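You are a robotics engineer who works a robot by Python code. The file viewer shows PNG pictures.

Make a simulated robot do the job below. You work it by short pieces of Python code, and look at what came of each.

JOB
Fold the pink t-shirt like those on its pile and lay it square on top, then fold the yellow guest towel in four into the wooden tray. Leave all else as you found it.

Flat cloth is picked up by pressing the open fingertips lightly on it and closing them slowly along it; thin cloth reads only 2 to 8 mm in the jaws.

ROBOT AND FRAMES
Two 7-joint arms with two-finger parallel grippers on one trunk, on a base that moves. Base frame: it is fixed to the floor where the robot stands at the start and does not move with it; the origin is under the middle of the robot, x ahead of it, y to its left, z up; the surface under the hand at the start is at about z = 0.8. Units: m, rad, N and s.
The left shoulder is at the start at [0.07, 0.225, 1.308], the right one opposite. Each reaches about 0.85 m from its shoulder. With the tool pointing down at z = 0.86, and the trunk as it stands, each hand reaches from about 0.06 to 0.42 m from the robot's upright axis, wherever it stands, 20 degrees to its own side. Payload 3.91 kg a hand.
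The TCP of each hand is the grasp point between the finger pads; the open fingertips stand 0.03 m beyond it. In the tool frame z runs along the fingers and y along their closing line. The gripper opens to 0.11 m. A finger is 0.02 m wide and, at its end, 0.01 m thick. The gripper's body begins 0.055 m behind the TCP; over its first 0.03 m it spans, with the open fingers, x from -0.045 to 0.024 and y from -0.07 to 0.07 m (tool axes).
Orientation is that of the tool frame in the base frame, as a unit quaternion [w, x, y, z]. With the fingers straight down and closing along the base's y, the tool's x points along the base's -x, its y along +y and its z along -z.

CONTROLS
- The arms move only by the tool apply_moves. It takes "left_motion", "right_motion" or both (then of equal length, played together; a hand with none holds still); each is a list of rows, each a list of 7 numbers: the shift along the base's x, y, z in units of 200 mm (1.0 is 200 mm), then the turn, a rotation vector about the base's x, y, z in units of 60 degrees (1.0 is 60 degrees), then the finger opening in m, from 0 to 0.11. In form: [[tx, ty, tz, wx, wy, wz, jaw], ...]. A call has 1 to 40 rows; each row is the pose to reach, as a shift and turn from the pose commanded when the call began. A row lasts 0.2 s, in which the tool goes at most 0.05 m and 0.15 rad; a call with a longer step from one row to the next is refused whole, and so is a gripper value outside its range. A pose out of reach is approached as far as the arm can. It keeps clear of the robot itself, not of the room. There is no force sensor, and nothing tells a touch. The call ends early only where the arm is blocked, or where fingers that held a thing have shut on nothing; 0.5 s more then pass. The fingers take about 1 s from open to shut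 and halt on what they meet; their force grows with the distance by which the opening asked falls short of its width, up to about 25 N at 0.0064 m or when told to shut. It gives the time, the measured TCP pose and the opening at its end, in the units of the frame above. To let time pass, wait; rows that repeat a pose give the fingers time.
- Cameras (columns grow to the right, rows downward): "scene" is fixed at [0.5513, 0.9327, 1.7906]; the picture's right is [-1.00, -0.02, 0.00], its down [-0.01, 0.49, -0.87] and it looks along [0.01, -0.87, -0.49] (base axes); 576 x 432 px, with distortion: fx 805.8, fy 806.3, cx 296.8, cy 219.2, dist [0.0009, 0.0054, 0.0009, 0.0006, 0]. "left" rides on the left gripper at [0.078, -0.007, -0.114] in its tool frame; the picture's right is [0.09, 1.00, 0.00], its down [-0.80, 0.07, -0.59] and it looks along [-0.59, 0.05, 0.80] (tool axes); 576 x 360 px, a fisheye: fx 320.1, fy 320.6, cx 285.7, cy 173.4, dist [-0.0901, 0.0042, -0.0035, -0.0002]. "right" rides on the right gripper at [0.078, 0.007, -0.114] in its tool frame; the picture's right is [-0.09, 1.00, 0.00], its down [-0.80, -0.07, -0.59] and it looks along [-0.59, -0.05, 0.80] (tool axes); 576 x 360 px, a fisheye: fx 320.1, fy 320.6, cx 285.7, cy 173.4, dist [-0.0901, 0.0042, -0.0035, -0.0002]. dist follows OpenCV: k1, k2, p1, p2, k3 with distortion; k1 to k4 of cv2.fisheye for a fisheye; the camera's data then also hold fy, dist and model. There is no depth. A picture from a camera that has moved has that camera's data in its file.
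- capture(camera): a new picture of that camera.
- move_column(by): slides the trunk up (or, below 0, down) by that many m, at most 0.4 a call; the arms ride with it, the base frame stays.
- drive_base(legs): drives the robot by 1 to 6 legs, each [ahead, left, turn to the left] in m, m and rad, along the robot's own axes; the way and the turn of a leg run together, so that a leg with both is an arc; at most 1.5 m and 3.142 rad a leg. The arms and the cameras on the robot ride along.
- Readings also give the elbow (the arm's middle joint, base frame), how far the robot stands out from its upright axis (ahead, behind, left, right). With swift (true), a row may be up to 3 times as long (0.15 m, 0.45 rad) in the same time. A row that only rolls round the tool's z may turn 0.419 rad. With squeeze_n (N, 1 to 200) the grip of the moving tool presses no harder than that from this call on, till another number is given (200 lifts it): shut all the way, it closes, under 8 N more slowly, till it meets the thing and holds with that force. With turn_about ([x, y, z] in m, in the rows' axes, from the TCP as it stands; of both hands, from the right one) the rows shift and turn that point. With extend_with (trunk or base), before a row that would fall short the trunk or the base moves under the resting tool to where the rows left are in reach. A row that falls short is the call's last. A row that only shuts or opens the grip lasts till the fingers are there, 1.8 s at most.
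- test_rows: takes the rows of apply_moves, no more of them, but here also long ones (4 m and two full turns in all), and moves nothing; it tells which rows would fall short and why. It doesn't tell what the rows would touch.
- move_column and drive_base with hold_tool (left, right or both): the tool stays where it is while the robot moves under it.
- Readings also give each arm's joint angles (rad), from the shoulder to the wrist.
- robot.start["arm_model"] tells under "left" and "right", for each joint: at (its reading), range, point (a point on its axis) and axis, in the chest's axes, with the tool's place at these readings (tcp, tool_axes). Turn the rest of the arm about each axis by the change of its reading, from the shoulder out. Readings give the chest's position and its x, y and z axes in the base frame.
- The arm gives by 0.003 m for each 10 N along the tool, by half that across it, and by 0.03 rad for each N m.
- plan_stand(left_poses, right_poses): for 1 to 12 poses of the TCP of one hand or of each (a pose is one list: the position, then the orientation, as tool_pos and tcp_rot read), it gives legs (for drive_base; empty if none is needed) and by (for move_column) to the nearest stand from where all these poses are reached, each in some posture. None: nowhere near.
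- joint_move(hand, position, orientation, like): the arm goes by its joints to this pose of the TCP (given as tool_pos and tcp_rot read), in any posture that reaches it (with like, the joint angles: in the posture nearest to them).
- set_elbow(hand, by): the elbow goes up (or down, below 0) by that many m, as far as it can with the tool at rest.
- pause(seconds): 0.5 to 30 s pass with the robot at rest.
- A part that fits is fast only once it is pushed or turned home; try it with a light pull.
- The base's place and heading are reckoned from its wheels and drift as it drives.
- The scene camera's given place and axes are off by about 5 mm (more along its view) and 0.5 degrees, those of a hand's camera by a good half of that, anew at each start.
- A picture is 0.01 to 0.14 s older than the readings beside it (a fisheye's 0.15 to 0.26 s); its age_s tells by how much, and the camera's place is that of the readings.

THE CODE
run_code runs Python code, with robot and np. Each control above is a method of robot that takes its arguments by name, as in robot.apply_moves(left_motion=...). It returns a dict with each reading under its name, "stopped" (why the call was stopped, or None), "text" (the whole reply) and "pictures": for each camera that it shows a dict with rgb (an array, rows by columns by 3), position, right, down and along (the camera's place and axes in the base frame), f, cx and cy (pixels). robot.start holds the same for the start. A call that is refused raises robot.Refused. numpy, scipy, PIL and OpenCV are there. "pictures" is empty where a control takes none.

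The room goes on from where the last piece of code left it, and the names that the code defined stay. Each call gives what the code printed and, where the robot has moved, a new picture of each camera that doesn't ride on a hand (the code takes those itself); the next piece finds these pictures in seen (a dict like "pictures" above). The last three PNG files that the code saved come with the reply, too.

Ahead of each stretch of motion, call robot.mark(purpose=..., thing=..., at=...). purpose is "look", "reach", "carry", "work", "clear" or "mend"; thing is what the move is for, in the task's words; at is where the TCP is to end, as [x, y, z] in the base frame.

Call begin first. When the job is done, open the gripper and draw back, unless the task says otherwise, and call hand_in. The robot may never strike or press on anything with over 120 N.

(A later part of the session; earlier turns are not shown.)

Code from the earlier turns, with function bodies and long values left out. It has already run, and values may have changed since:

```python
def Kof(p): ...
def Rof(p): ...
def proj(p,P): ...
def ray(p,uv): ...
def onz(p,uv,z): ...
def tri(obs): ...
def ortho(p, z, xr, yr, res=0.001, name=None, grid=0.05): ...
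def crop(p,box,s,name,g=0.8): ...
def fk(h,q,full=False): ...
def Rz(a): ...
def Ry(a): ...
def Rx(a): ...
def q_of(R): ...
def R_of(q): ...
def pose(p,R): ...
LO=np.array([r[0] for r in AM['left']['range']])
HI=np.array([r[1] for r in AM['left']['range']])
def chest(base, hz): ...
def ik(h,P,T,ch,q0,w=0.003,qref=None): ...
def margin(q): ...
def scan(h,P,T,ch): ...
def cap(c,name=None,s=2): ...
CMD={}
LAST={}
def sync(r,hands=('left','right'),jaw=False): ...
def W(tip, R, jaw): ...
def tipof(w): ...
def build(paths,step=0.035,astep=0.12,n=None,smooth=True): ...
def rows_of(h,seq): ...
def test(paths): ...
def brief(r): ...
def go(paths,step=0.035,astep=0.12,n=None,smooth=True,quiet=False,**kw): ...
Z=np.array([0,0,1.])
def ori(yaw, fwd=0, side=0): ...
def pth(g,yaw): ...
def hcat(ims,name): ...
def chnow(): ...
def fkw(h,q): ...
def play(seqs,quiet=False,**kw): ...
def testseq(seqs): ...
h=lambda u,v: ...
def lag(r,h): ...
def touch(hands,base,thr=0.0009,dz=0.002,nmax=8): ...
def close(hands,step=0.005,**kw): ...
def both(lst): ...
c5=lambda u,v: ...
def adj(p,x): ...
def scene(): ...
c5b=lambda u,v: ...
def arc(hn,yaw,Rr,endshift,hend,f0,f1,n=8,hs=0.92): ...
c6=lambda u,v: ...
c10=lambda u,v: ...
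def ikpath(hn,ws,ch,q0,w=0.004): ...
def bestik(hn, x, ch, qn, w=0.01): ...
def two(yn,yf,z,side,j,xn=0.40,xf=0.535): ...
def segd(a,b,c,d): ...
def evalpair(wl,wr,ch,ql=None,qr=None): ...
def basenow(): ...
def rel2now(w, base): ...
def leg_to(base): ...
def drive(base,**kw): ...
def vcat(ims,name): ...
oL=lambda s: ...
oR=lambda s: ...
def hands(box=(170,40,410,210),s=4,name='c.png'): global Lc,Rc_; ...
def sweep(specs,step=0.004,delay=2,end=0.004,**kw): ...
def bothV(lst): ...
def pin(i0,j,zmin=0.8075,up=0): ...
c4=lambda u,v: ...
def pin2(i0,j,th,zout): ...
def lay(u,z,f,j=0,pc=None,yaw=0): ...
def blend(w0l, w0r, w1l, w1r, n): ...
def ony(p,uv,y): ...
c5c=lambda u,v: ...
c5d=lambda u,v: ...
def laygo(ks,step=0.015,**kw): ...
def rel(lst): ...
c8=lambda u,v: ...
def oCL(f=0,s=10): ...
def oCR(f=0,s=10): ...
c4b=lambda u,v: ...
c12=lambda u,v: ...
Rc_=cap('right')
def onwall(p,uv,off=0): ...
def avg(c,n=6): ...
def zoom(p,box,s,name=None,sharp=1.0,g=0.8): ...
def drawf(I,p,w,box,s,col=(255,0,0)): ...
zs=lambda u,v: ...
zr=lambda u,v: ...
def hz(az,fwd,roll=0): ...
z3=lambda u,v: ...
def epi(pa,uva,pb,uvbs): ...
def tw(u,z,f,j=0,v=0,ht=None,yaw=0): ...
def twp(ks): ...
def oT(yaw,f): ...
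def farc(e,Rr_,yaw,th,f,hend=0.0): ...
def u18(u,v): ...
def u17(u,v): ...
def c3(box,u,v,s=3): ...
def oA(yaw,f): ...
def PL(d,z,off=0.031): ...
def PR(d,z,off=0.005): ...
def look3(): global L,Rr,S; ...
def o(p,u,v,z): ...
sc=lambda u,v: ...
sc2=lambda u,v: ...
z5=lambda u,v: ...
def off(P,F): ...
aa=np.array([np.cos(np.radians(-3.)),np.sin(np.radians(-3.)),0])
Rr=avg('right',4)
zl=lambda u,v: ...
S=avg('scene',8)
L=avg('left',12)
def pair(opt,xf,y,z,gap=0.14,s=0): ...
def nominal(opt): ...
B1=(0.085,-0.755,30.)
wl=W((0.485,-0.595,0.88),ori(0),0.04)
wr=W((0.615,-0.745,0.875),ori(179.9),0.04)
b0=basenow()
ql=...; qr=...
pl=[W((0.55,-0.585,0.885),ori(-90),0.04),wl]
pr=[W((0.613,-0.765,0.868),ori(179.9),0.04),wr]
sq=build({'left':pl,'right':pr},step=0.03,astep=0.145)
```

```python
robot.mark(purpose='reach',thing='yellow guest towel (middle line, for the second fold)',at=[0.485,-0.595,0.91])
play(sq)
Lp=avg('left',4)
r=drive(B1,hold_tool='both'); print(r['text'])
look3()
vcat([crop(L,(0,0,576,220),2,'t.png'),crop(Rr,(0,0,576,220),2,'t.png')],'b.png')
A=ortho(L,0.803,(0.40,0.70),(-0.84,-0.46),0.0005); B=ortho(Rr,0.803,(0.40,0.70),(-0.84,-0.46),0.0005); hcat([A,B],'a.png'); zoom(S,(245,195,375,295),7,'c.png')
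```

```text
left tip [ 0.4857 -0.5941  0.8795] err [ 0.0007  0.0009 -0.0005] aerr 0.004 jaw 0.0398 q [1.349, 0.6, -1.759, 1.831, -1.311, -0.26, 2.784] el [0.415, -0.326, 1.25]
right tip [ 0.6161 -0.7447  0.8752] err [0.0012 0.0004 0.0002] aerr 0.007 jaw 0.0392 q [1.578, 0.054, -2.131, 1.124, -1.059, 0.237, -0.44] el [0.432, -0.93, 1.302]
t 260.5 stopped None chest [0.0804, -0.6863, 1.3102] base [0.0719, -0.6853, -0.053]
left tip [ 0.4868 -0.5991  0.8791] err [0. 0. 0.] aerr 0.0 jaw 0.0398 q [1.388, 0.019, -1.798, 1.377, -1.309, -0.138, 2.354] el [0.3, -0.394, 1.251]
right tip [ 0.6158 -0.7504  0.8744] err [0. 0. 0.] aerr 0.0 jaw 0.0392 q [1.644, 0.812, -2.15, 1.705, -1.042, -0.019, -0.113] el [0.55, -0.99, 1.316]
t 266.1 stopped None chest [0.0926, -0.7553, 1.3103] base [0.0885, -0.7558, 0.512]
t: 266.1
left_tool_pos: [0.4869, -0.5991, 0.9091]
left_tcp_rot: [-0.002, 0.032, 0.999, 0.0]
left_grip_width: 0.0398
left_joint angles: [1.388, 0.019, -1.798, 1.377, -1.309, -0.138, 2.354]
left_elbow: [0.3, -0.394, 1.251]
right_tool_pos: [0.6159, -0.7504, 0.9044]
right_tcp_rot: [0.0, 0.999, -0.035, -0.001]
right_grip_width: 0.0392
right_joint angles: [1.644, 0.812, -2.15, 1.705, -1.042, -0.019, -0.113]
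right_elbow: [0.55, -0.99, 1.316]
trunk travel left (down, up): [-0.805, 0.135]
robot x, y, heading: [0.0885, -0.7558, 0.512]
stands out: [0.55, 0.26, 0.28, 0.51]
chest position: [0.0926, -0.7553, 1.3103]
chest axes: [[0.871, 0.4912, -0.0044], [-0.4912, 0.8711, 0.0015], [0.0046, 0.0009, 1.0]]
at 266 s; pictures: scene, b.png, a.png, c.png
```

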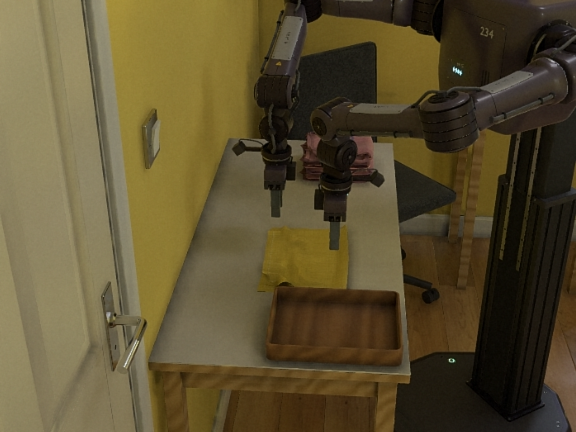

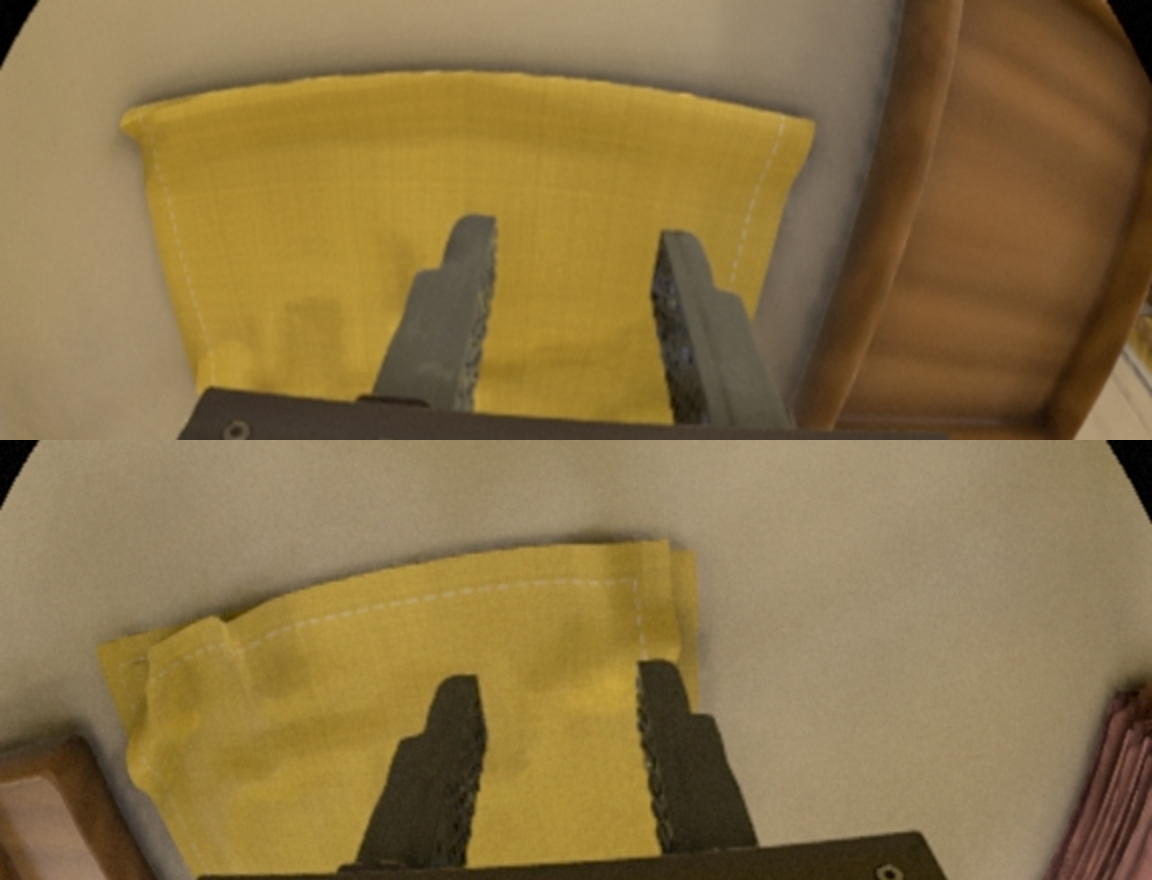

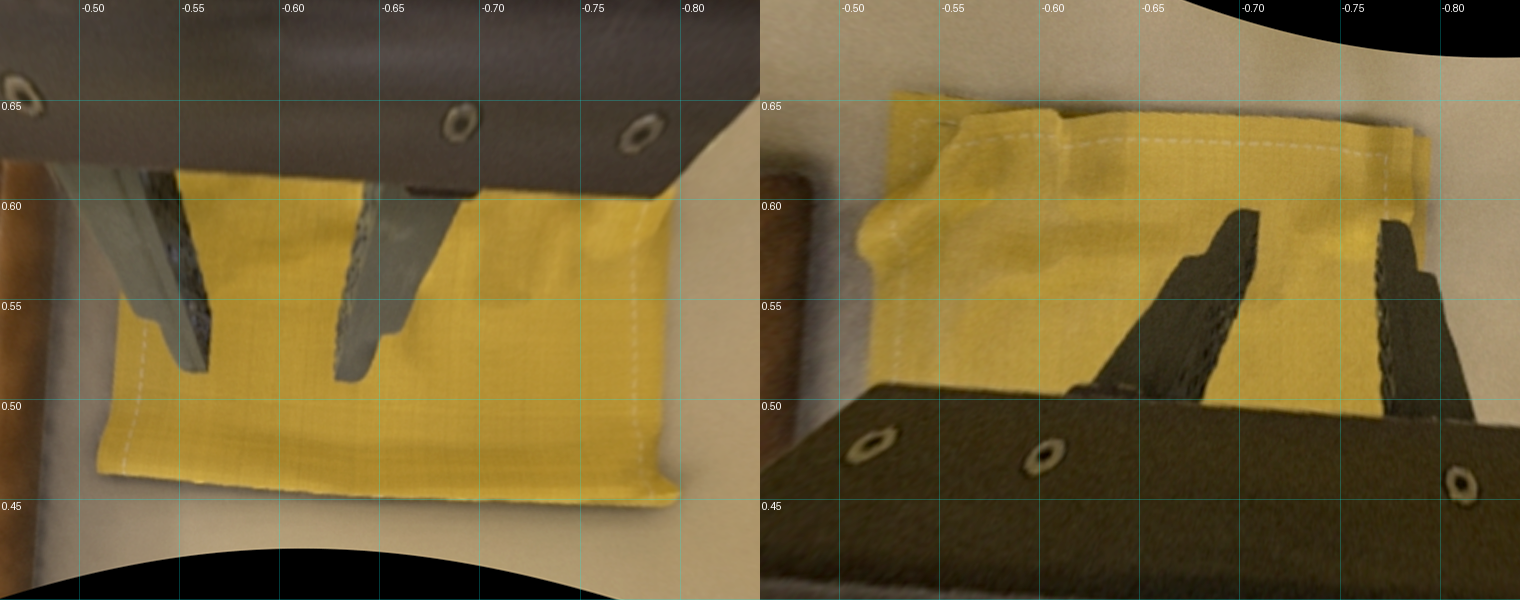

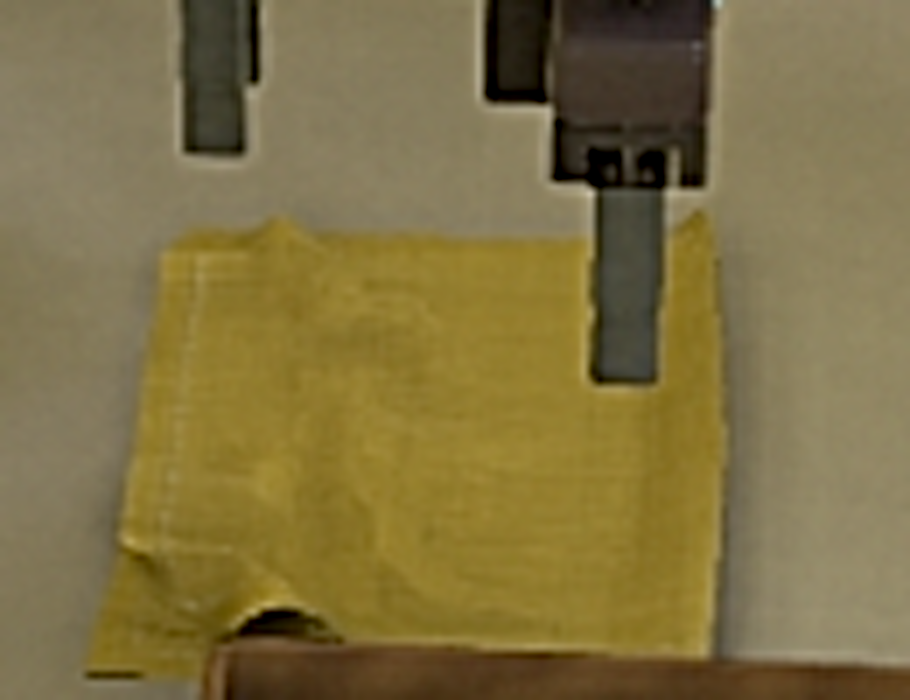

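```python
oN=ori(0.3); oF=ori(179.9)
gN=np.array([0.473,-0.652,0]); gF=np.array([0.624,-0.6585,0])
pl=[W(gN+Z*0.835,oN,0.04),W(gN+Z*0.8012,oN,0.04)]; pr=[W(gF+Z*0.835,oF,0.04),W(gF+Z*0.8012,oF,0.04)]
sq=build({'left':pl,'right':pr},n=[4,3]); t=testseq(sq); print(t)
if t.startswith('every'):
    robot.mark(purpose='reach',thing='yellow guest towel (middle line, for the second fold)',at=[0.473,-0.652,0.831])
    play(sq); look3()
    vcat([crop(L,(0,0,576,220),2,'t.png'),crop(Rr,(0,0,576,220),2,'t.png')],'b.png')
    A=ortho(L,0.803,(0.40,0.70),(-0.84,-0.46),0.0005); B=ortho(Rr,0.803,(0.40,0.70),(-0.84,-0.46),0.0005); hcat([A,B],'a.png'); zoom(S,(245,195,375,295),7,'c.png')
```

```text
every row is in reach
left tip [ 0.4725 -0.6525  0.8021] err [-0.0006 -0.0006  0.0009] aerr 0.006 jaw 0.0398 q [1.22, -0.134, -1.892, 1.201, -1.19, -0.236, 2.351] el [0.305, -0.443, 1.204]
right tip [ 0.6238 -0.658   0.8025] err [-0.0004  0.0006  0.0013] aerr 0.006 jaw 0.0392 q [1.431, 0.452, -2.108, 1.299, -0.962, 0.021, -0.106] el [0.553, -0.885, 1.262]
t 268.0 stopped None chest [0.0917, -0.7553, 1.3105] base [0.0884, -0.7558, 0.512]
at 268 s; pictures: scene, b.png, a.png, c.png
```

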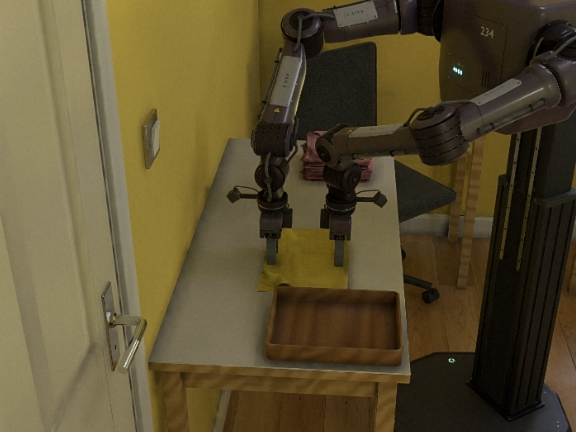

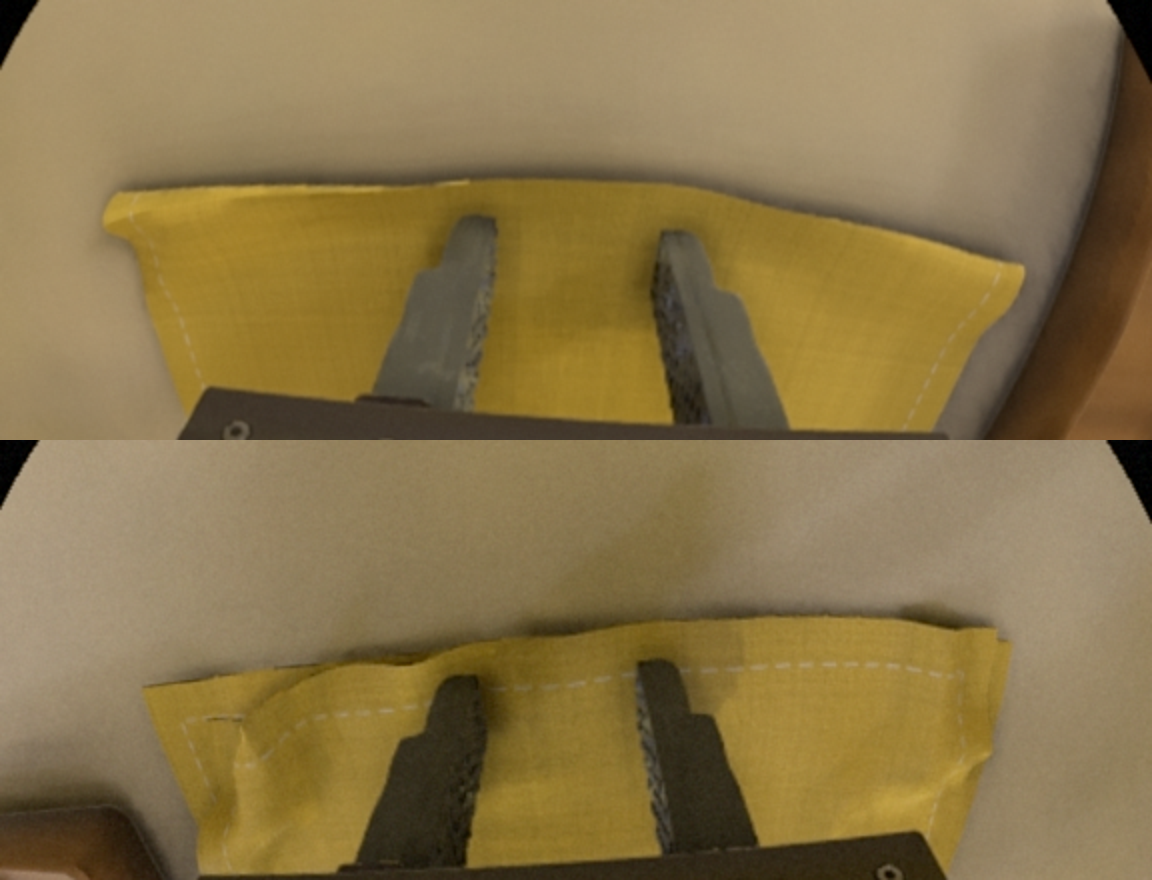

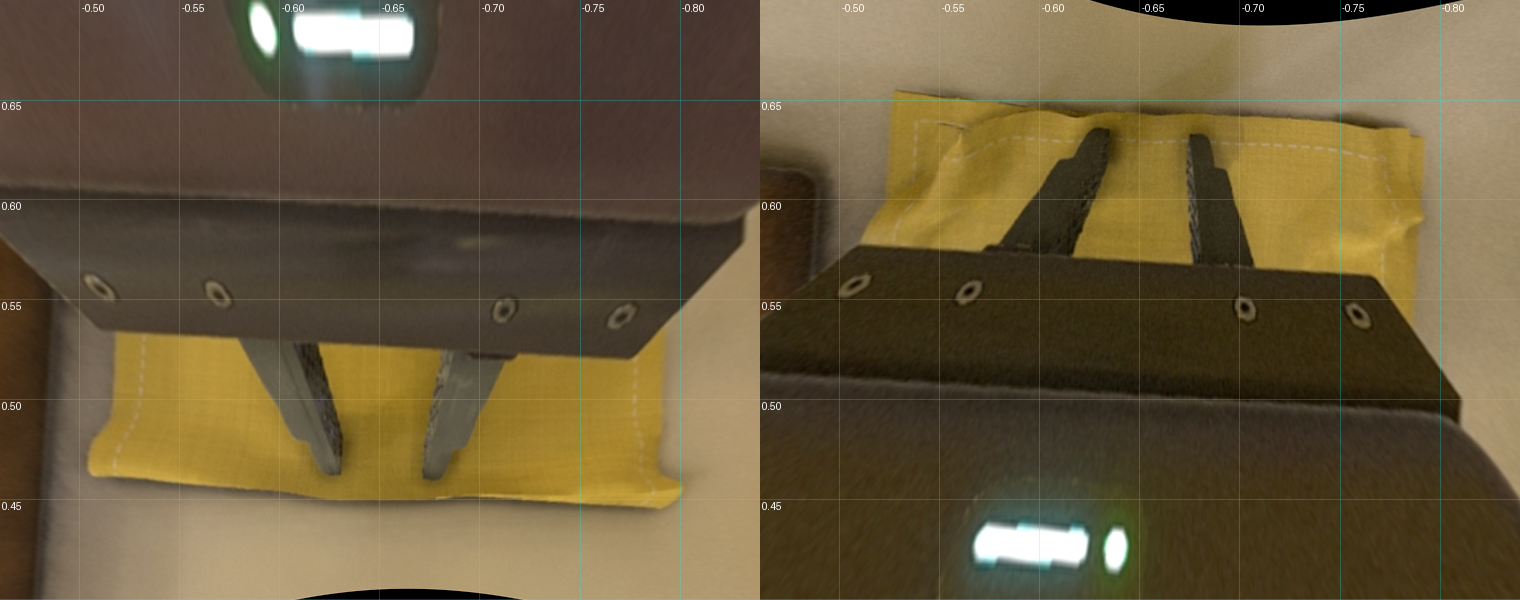

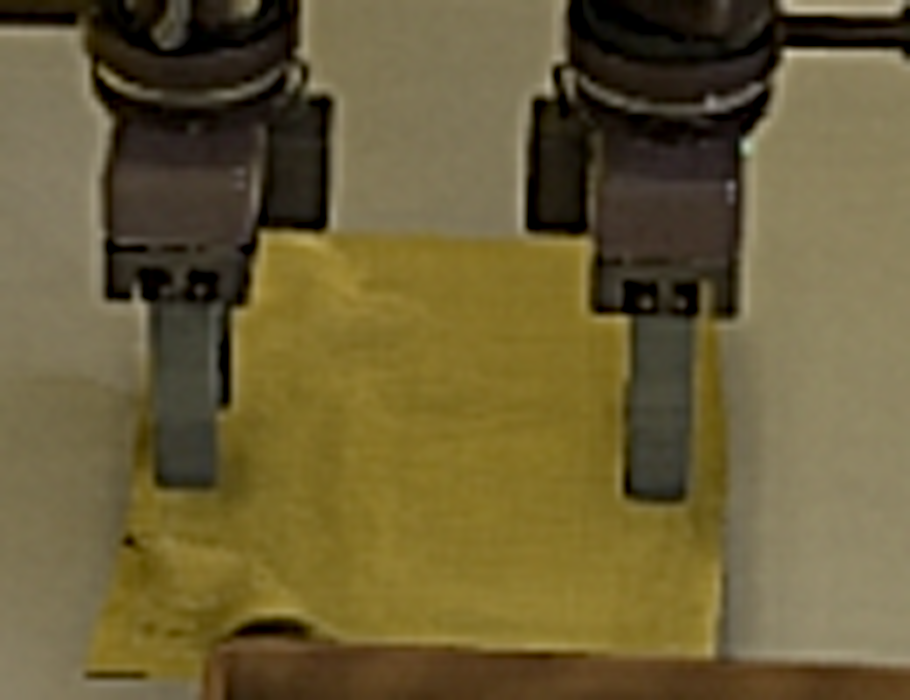

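```python
close(['left','right'],step=0.005)
hands((120,60,460,220),3,'a.png')
pl=[W(gN+Z*0.84-aa*0.003,oN,0)]; pr=[W(gF+Z*0.84-aa*0.002,oF,0)]
robot.mark(purpose='work',thing='yellow guest towel (second fold)',at=[0.47,-0.652,0.87])
go({'left':pl,'right':pr},step=0.015); look3()
vcat([crop(L,(0,0,576,240),2,'t.png'),crop(Rr,(0,0,576,240),2,'t.png')],'b.png'); zoom(S,(245,195,375,295),7,'c.png')
```

```text
left tip [ 0.4732 -0.6522  0.8021] err [ 0.0001 -0.0002  0.0009] aerr 0.003 jaw 0.0021 q [1.22, -0.134, -1.888, 1.197, -1.192, -0.232, 2.347] el [0.305, -0.443, 1.203]
right tip [ 0.6237 -0.6578  0.8025] err [-0.0004  0.0006  0.0013] aerr 0.005 jaw 0.0024 q [1.431, 0.456, -2.107, 1.302, -0.958, 0.021, -0.11] el [0.553, -0.886, 1.262]
t 271.5 stopped None chest [0.092, -0.7553, 1.3103] base [0.0884, -0.7558, 0.512]
left tip [ 0.4694 -0.6507  0.8403] err [-0.0007  0.0011  0.0003] aerr 0.002 jaw 0.0021 q [1.288, -0.096, -1.841, 1.319, -1.264, -0.218, 2.424] el [0.308, -0.429, 1.223]
right tip [ 0.6212 -0.6565  0.8401] err [-0.0009  0.0019  0.0001] aerr 0.002 jaw 0.0024 q [1.518, 0.492, -2.101, 1.403, -1.014, 0.035, -0.065] el [0.557, -0.895, 1.287]
t 273.3 stopped None chest [0.0927, -0.7549, 1.311] base [0.0884, -0.7558, 0.512]
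at 273 s; pictures: scene, t.png, b.png, c.png
```

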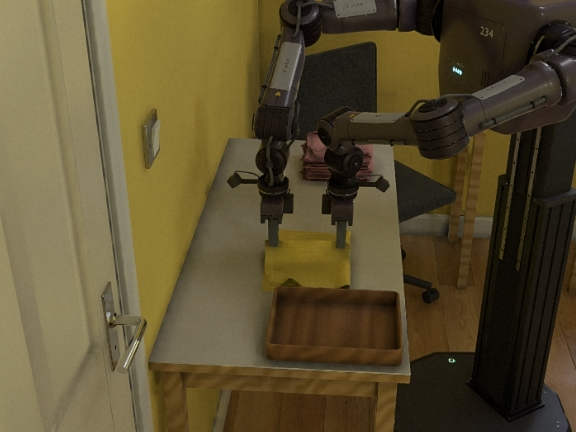

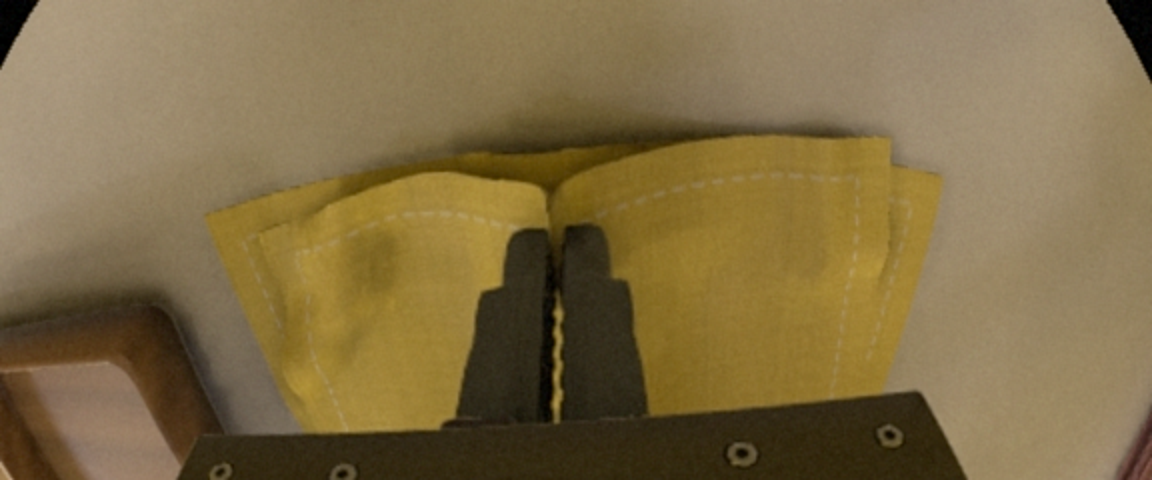

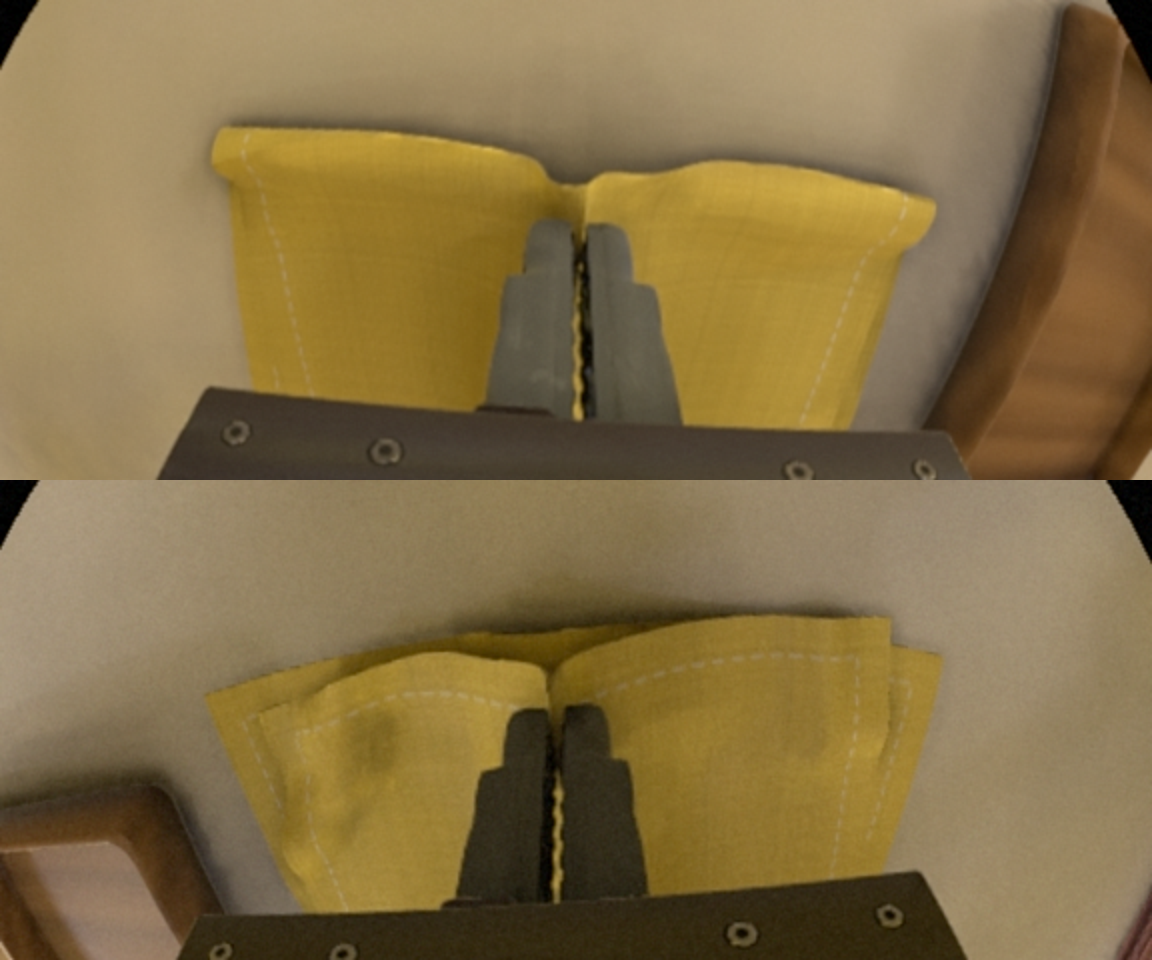

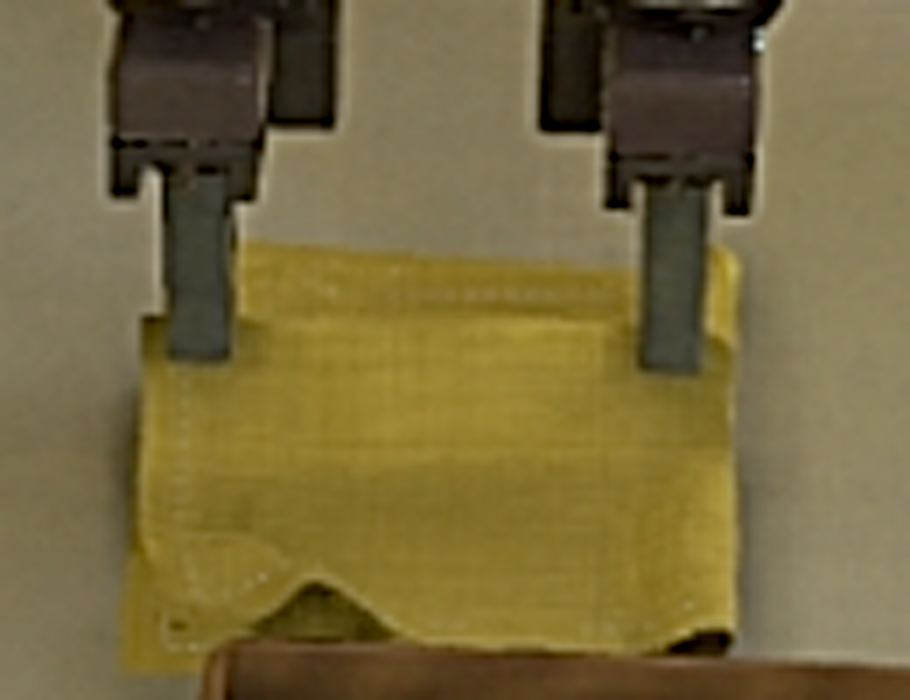

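```python
print('lower corners',o(Rr,207,213,.802),o(Rr,942,175,.802),'mid edge',o(Rr,560,152,.802),o(Rr,470,153,.802))
print('upper corners',o(Rr,258,235,.804),o(Rr,891,138,.81),o(Rr,891,138,.82))
Rr=avg('right',10); L=avg('left',10); S=avg('scene',10)
zoom(Rr,(90,55,490,185),4,'a.png',g=0.6,sharp=1.2); zoom(L,(90,50,490,180),4,'b.png',g=0.6)
zoom(S,(250,222,360,295),11,'c.png',g=0.7)
```

```text
lower corners [ 0.6439 -0.5272  0.802 ] [ 0.6214 -0.7855  0.802 ] mid edge [ 0.6382 -0.6545  0.802 ] [ 0.6424 -0.6277  0.802 ]
upper corners [ 0.631  -0.5473  0.804 ] [ 0.638  -0.7585  0.81  ] [ 0.6415 -0.7532  0.82  ]
at 273 s; pictures: a.png, b.png, c.png
```

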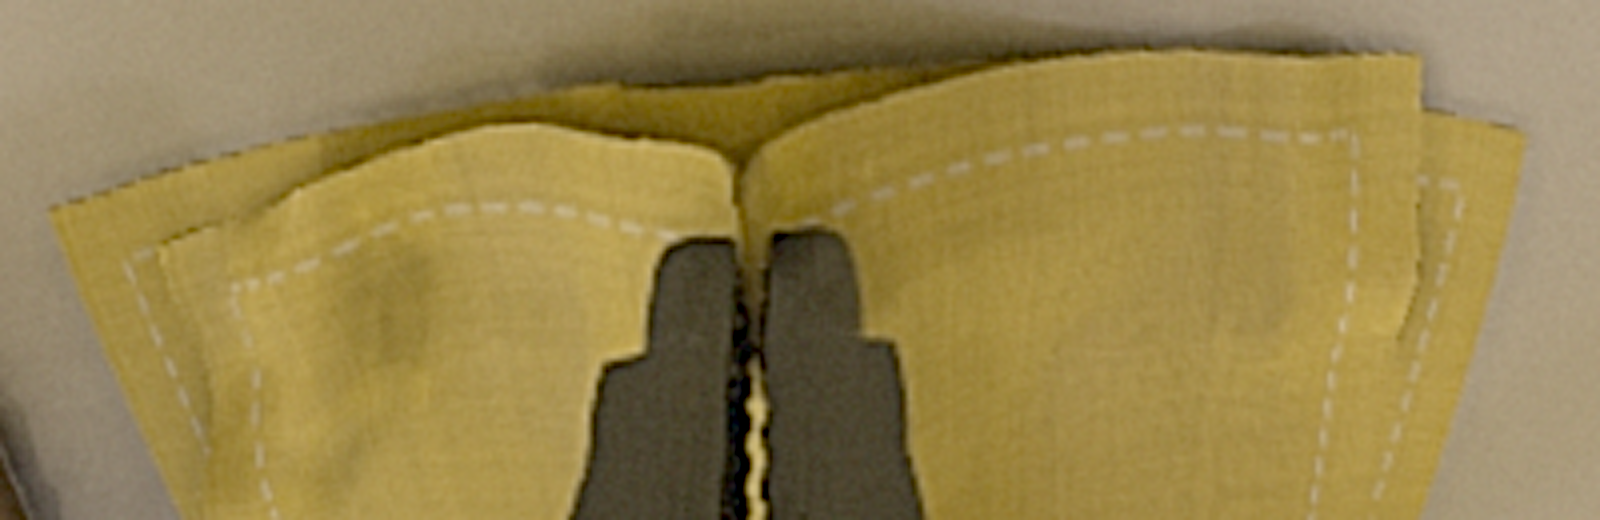

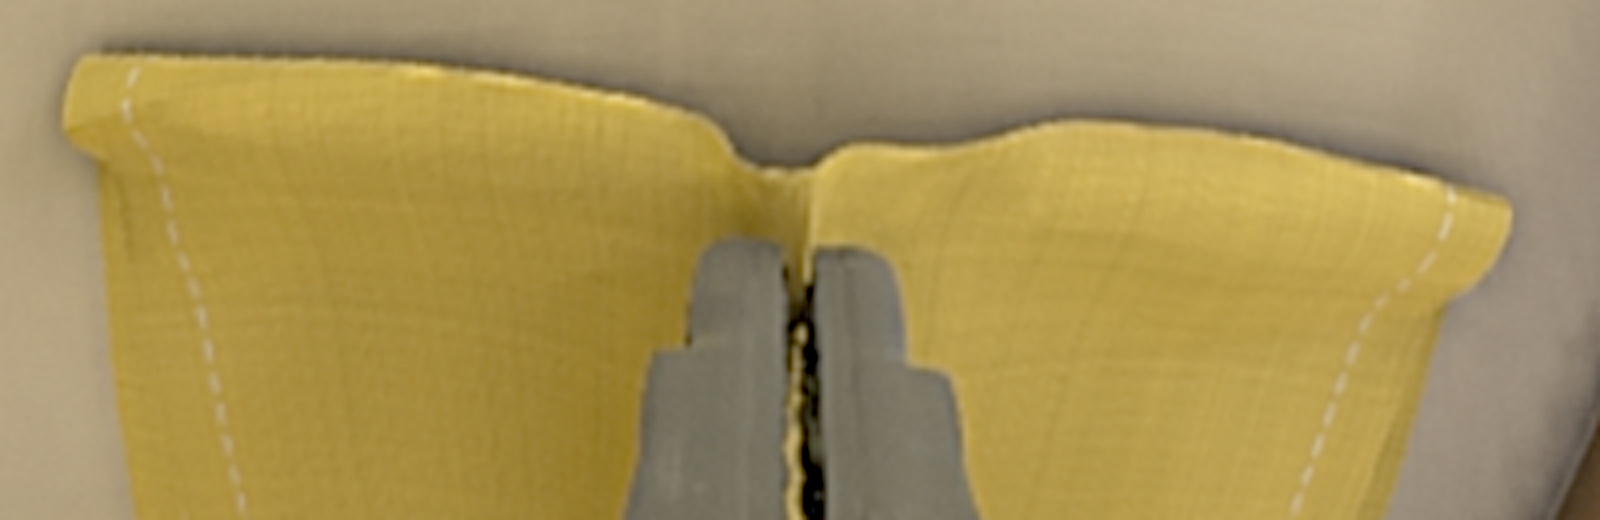

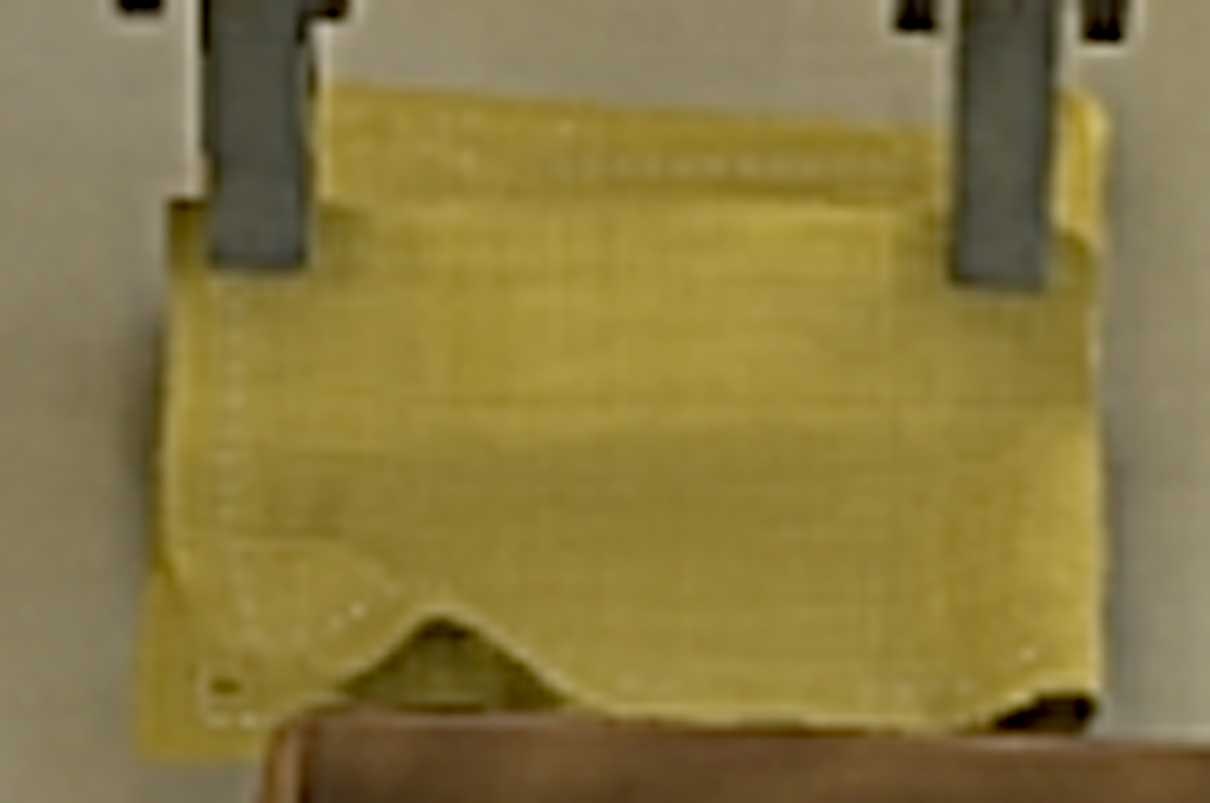

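```python
robot.mark(purpose='mend',thing='yellow guest towel (bare the lower far edge)',at=[0.458,-0.651,0.84])
pl=[W(gN+Z*0.822-aa*0.006,oN,0),W(gN+Z*0.811-aa*0.015,oN,0)]; pr=[W(gF+Z*0.835-aa*0.006,oF,0),W(gF+Z*0.828-aa*0.016,oF,0)]
go({'left':pl,'right':pr},n=[2,2])
Rr=avg('right',8); L=avg('left',8); S=avg('scene',8)
zoom(Rr,(90,45,490,185),4,'a.png',g=0.6,sharp=1.2); zoom(L,(60,50,520,190),3,'b.png',g=0.6)
zoom(S,(250,222,365,295),10,'c.png',g=0.7)
```

```text
left tip [ 0.4574 -0.6501  0.8116] err [-0.0007  0.0011  0.0006] aerr 0.004 jaw 0.0021 q [1.234, -0.087, -1.88, 1.306, -1.211, -0.258, 2.403] el [0.302, -0.429, 1.207]
right tip [ 0.6072 -0.6563  0.8281] err [-0.0009  0.0013  0.0001] aerr 0.006 jaw 0.0024 q [1.492, 0.489, -2.101, 1.426, -0.997, 0.002, -0.044] el [0.556, -0.894, 1.28]
t 274.5 stopped None chest [0.0925, -0.755, 1.311] base [0.0884, -0.7558, 0.512]
at 275 s; pictures: scene, a.png, b.png, c.png
```

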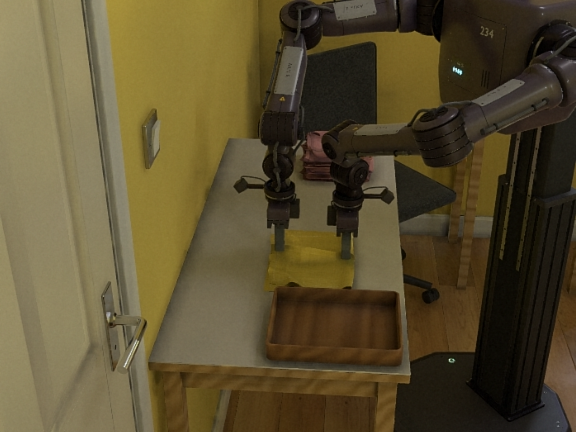

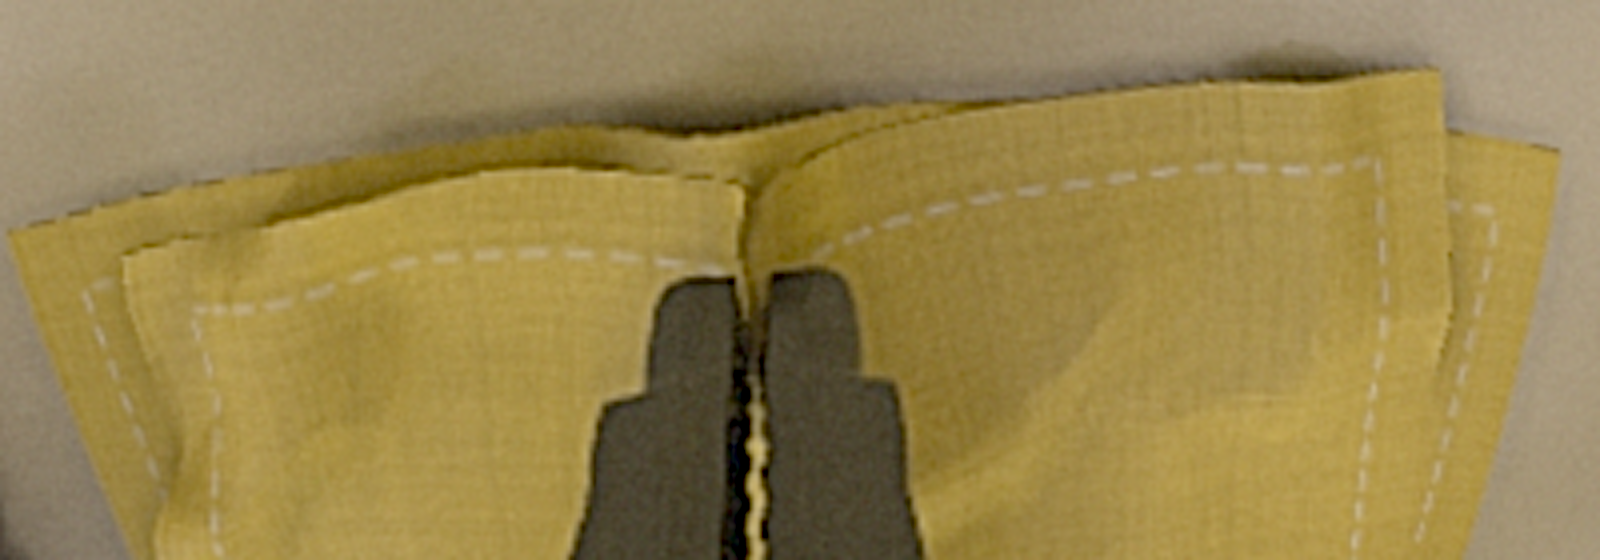

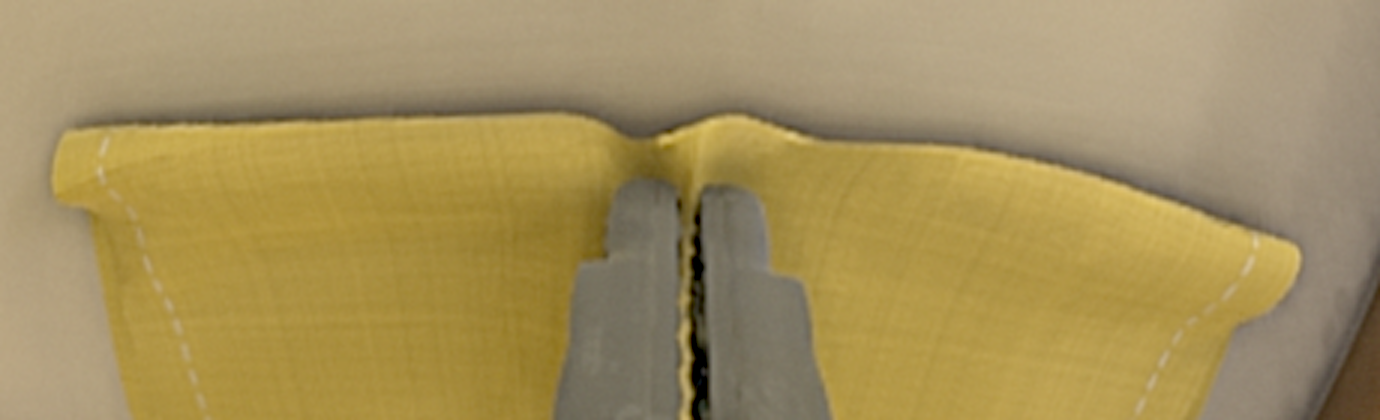

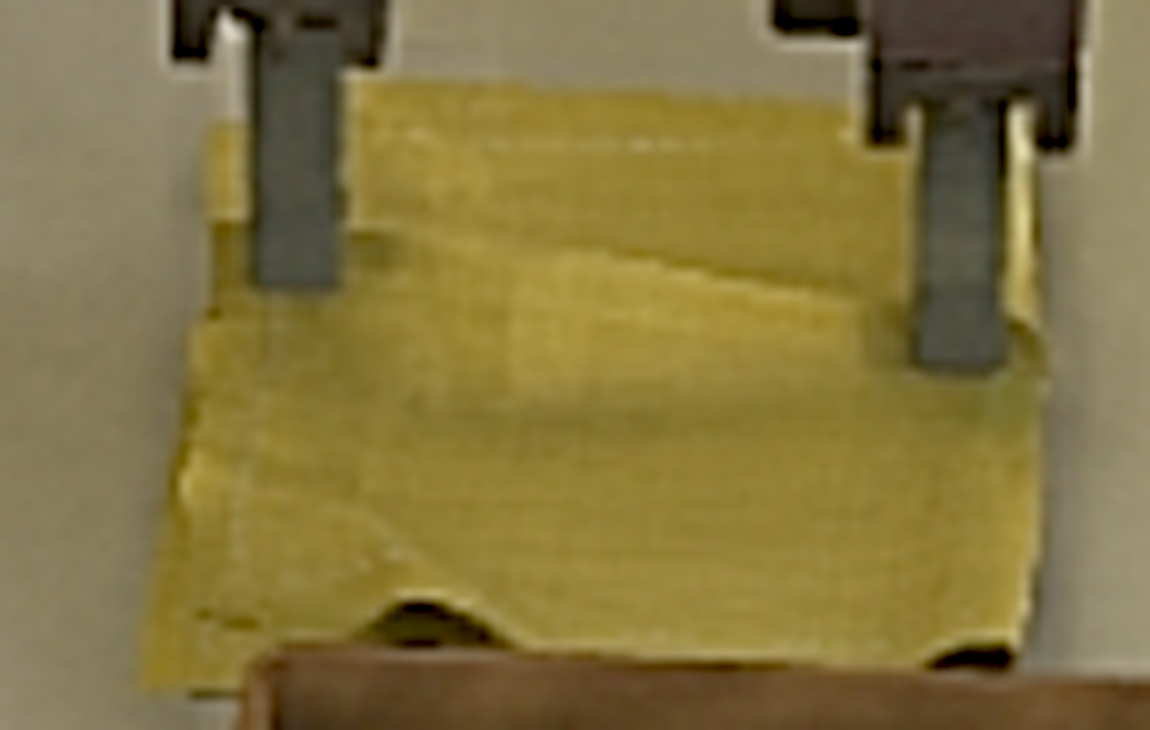

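```python
z4=lambda u,v:(90+(u+.5)/4-.5,45+(v+.5)/4-.5)
for nm,(u,v,z) in {'low L corner':(8,232,.802),'low R corner':(1561,152,.802),'low edge a':(300,168,.802),'low foot L':(570,128,.803),'low crest':(700,135,.815),'low crest2':(700,135,.81),'low foot R':(900,103,.803),'up pinch':(745,187,.828),'up flank L':(540,168,.815),'up flank R':(900,122,.815),'up R':(1100,92,.805),'up R corner':(1440,72,.806),'up L corner':(123,255,.804)}.items():
    print(nm,onz(Rr,z4(u,v),z)[0].round(4))
zoom(Rr,(200,55,360,135),9,'a.png',g=0.6,sharp=1.2)
print(Rr['position'])
```

```text
low L corner [ 0.6388 -0.5271  0.802 ]
low R corner [ 0.6161 -0.7851  0.802 ]
low edge a [ 0.6351 -0.5864  0.802 ]
low foot L [ 0.6326 -0.6288  0.803 ]
low crest [ 0.6324 -0.648   0.815 ]
low crest2 [ 0.6307 -0.6474  0.81  ]
low foot R [ 0.6293 -0.6746  0.803 ]
up pinch [ 0.6292 -0.6538  0.828 ]
up flank L [ 0.6315 -0.6263  0.815 ]
up flank R [ 0.6306 -0.6738  0.815 ]
up R [ 0.629  -0.7026  0.805 ]
up R corner [ 0.631  -0.7571  0.806 ]
up L corner [ 0.6292 -0.5511  0.804 ]
[ 0.6847 -0.6669  0.9717]
at 275 s; pictures: a.png
```

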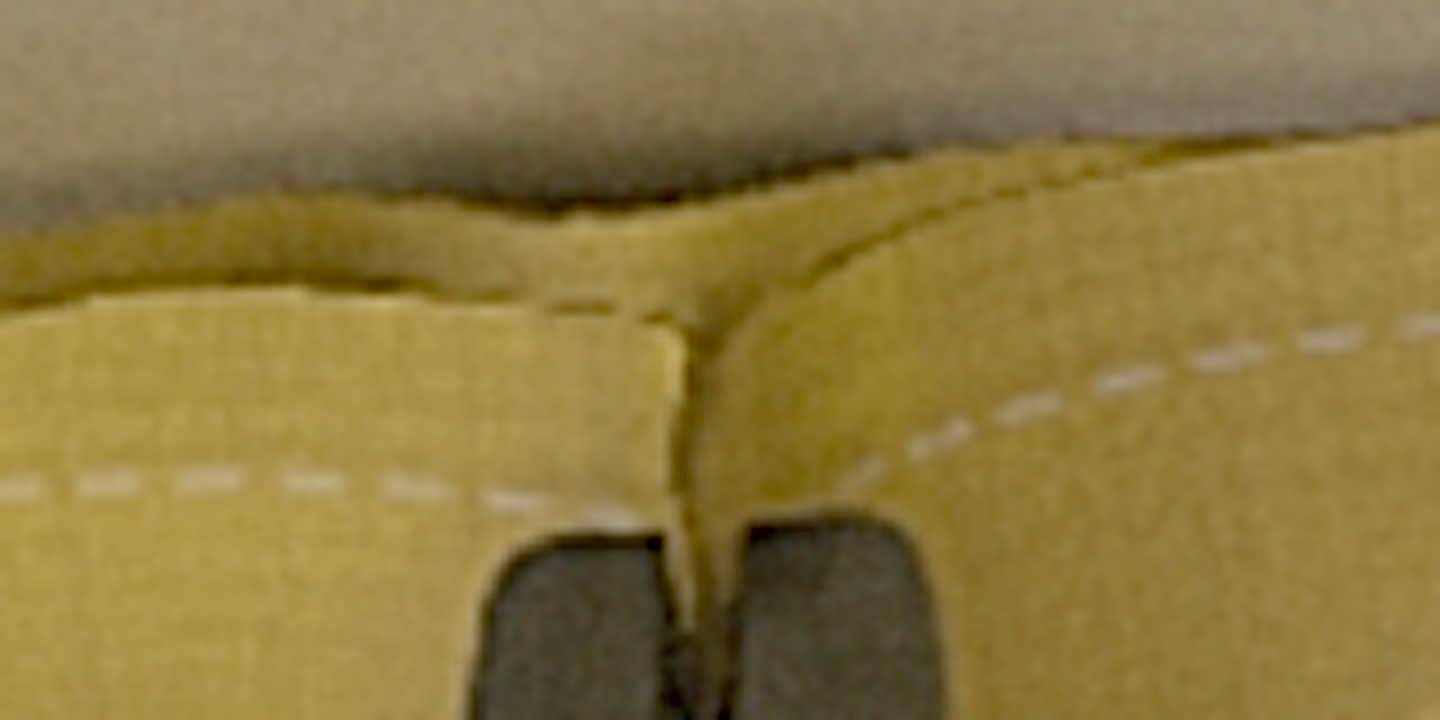

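```python
I1=zoom(Rc_,(60,60,520,200),3,g=0.6); I2=ortho(Rc_,0.802,(0.57,0.67),(-0.82,-0.50),0.00025)
I3=ortho(Rr,0.802,(0.57,0.67),(-0.82,-0.50),0.00025)
vcat([I1,I2,I3],'a.png')
```

```text
at 275 s; pictures: a.png
```

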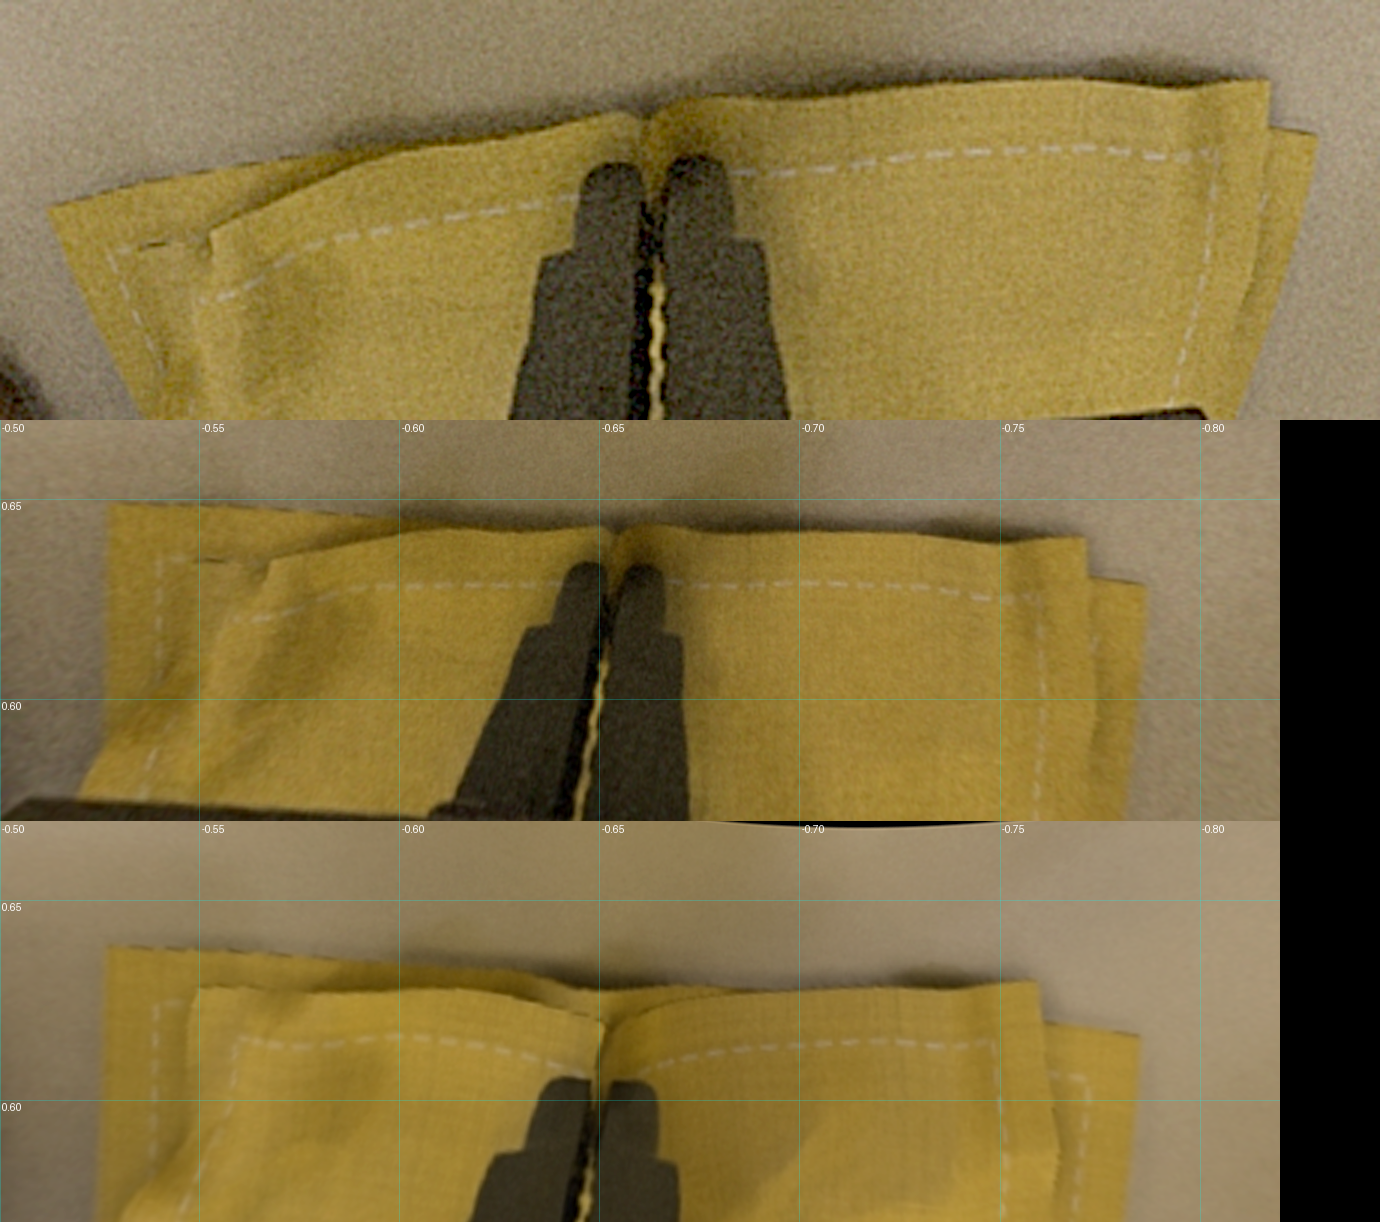

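```python
robot.mark(purpose='mend',thing='yellow guest towel (lower far edge)',at=[0.638,-0.655,0.858])
t0=tipof(CMD['right'])
pr=[W(t0,oF,0.03),W(t0+Z*0.002,oF,0.046),W((0.638,-0.655,0.828),oF,0.046)]
sq=build({'right':pr},n=[2,2,2]); print(testseq(sq)); play(sq)
Rr=avg('right',10); S=avg('scene',8)
I1=zoom(Rr,(60,70,520,210),3,g=0.6); I2=ortho(Rr,0.802,(0.58,0.67),(-0.82,-0.50),0.00025)
vcat([I1,I2],'a.png'); zoom(S,(245,222,365,295),10,'c.png',g=0.7)
```

```text
every row is in reach
left tip [ 0.458  -0.6504  0.8107] err [-0.0001  0.0008 -0.0003] aerr 0.002 jaw 0.0021 q [1.232, -0.089, -1.881, 1.302, -1.21, -0.257, 2.402] el [0.302, -0.429, 1.207]
right tip [ 0.6383 -0.6527  0.828 ] err [0.0005 0.0022 0.    ] aerr 0.006 jaw 0.0464 q [1.485, 0.456, -2.103, 1.292, -0.998, 0.075, -0.12] el [0.555, -0.884, 1.278]
t 276.8 stopped None chest [0.0932, -0.7548, 1.311] base [0.0885, -0.7558, 0.512]
at 277 s; pictures: scene, a.png, c.png
```

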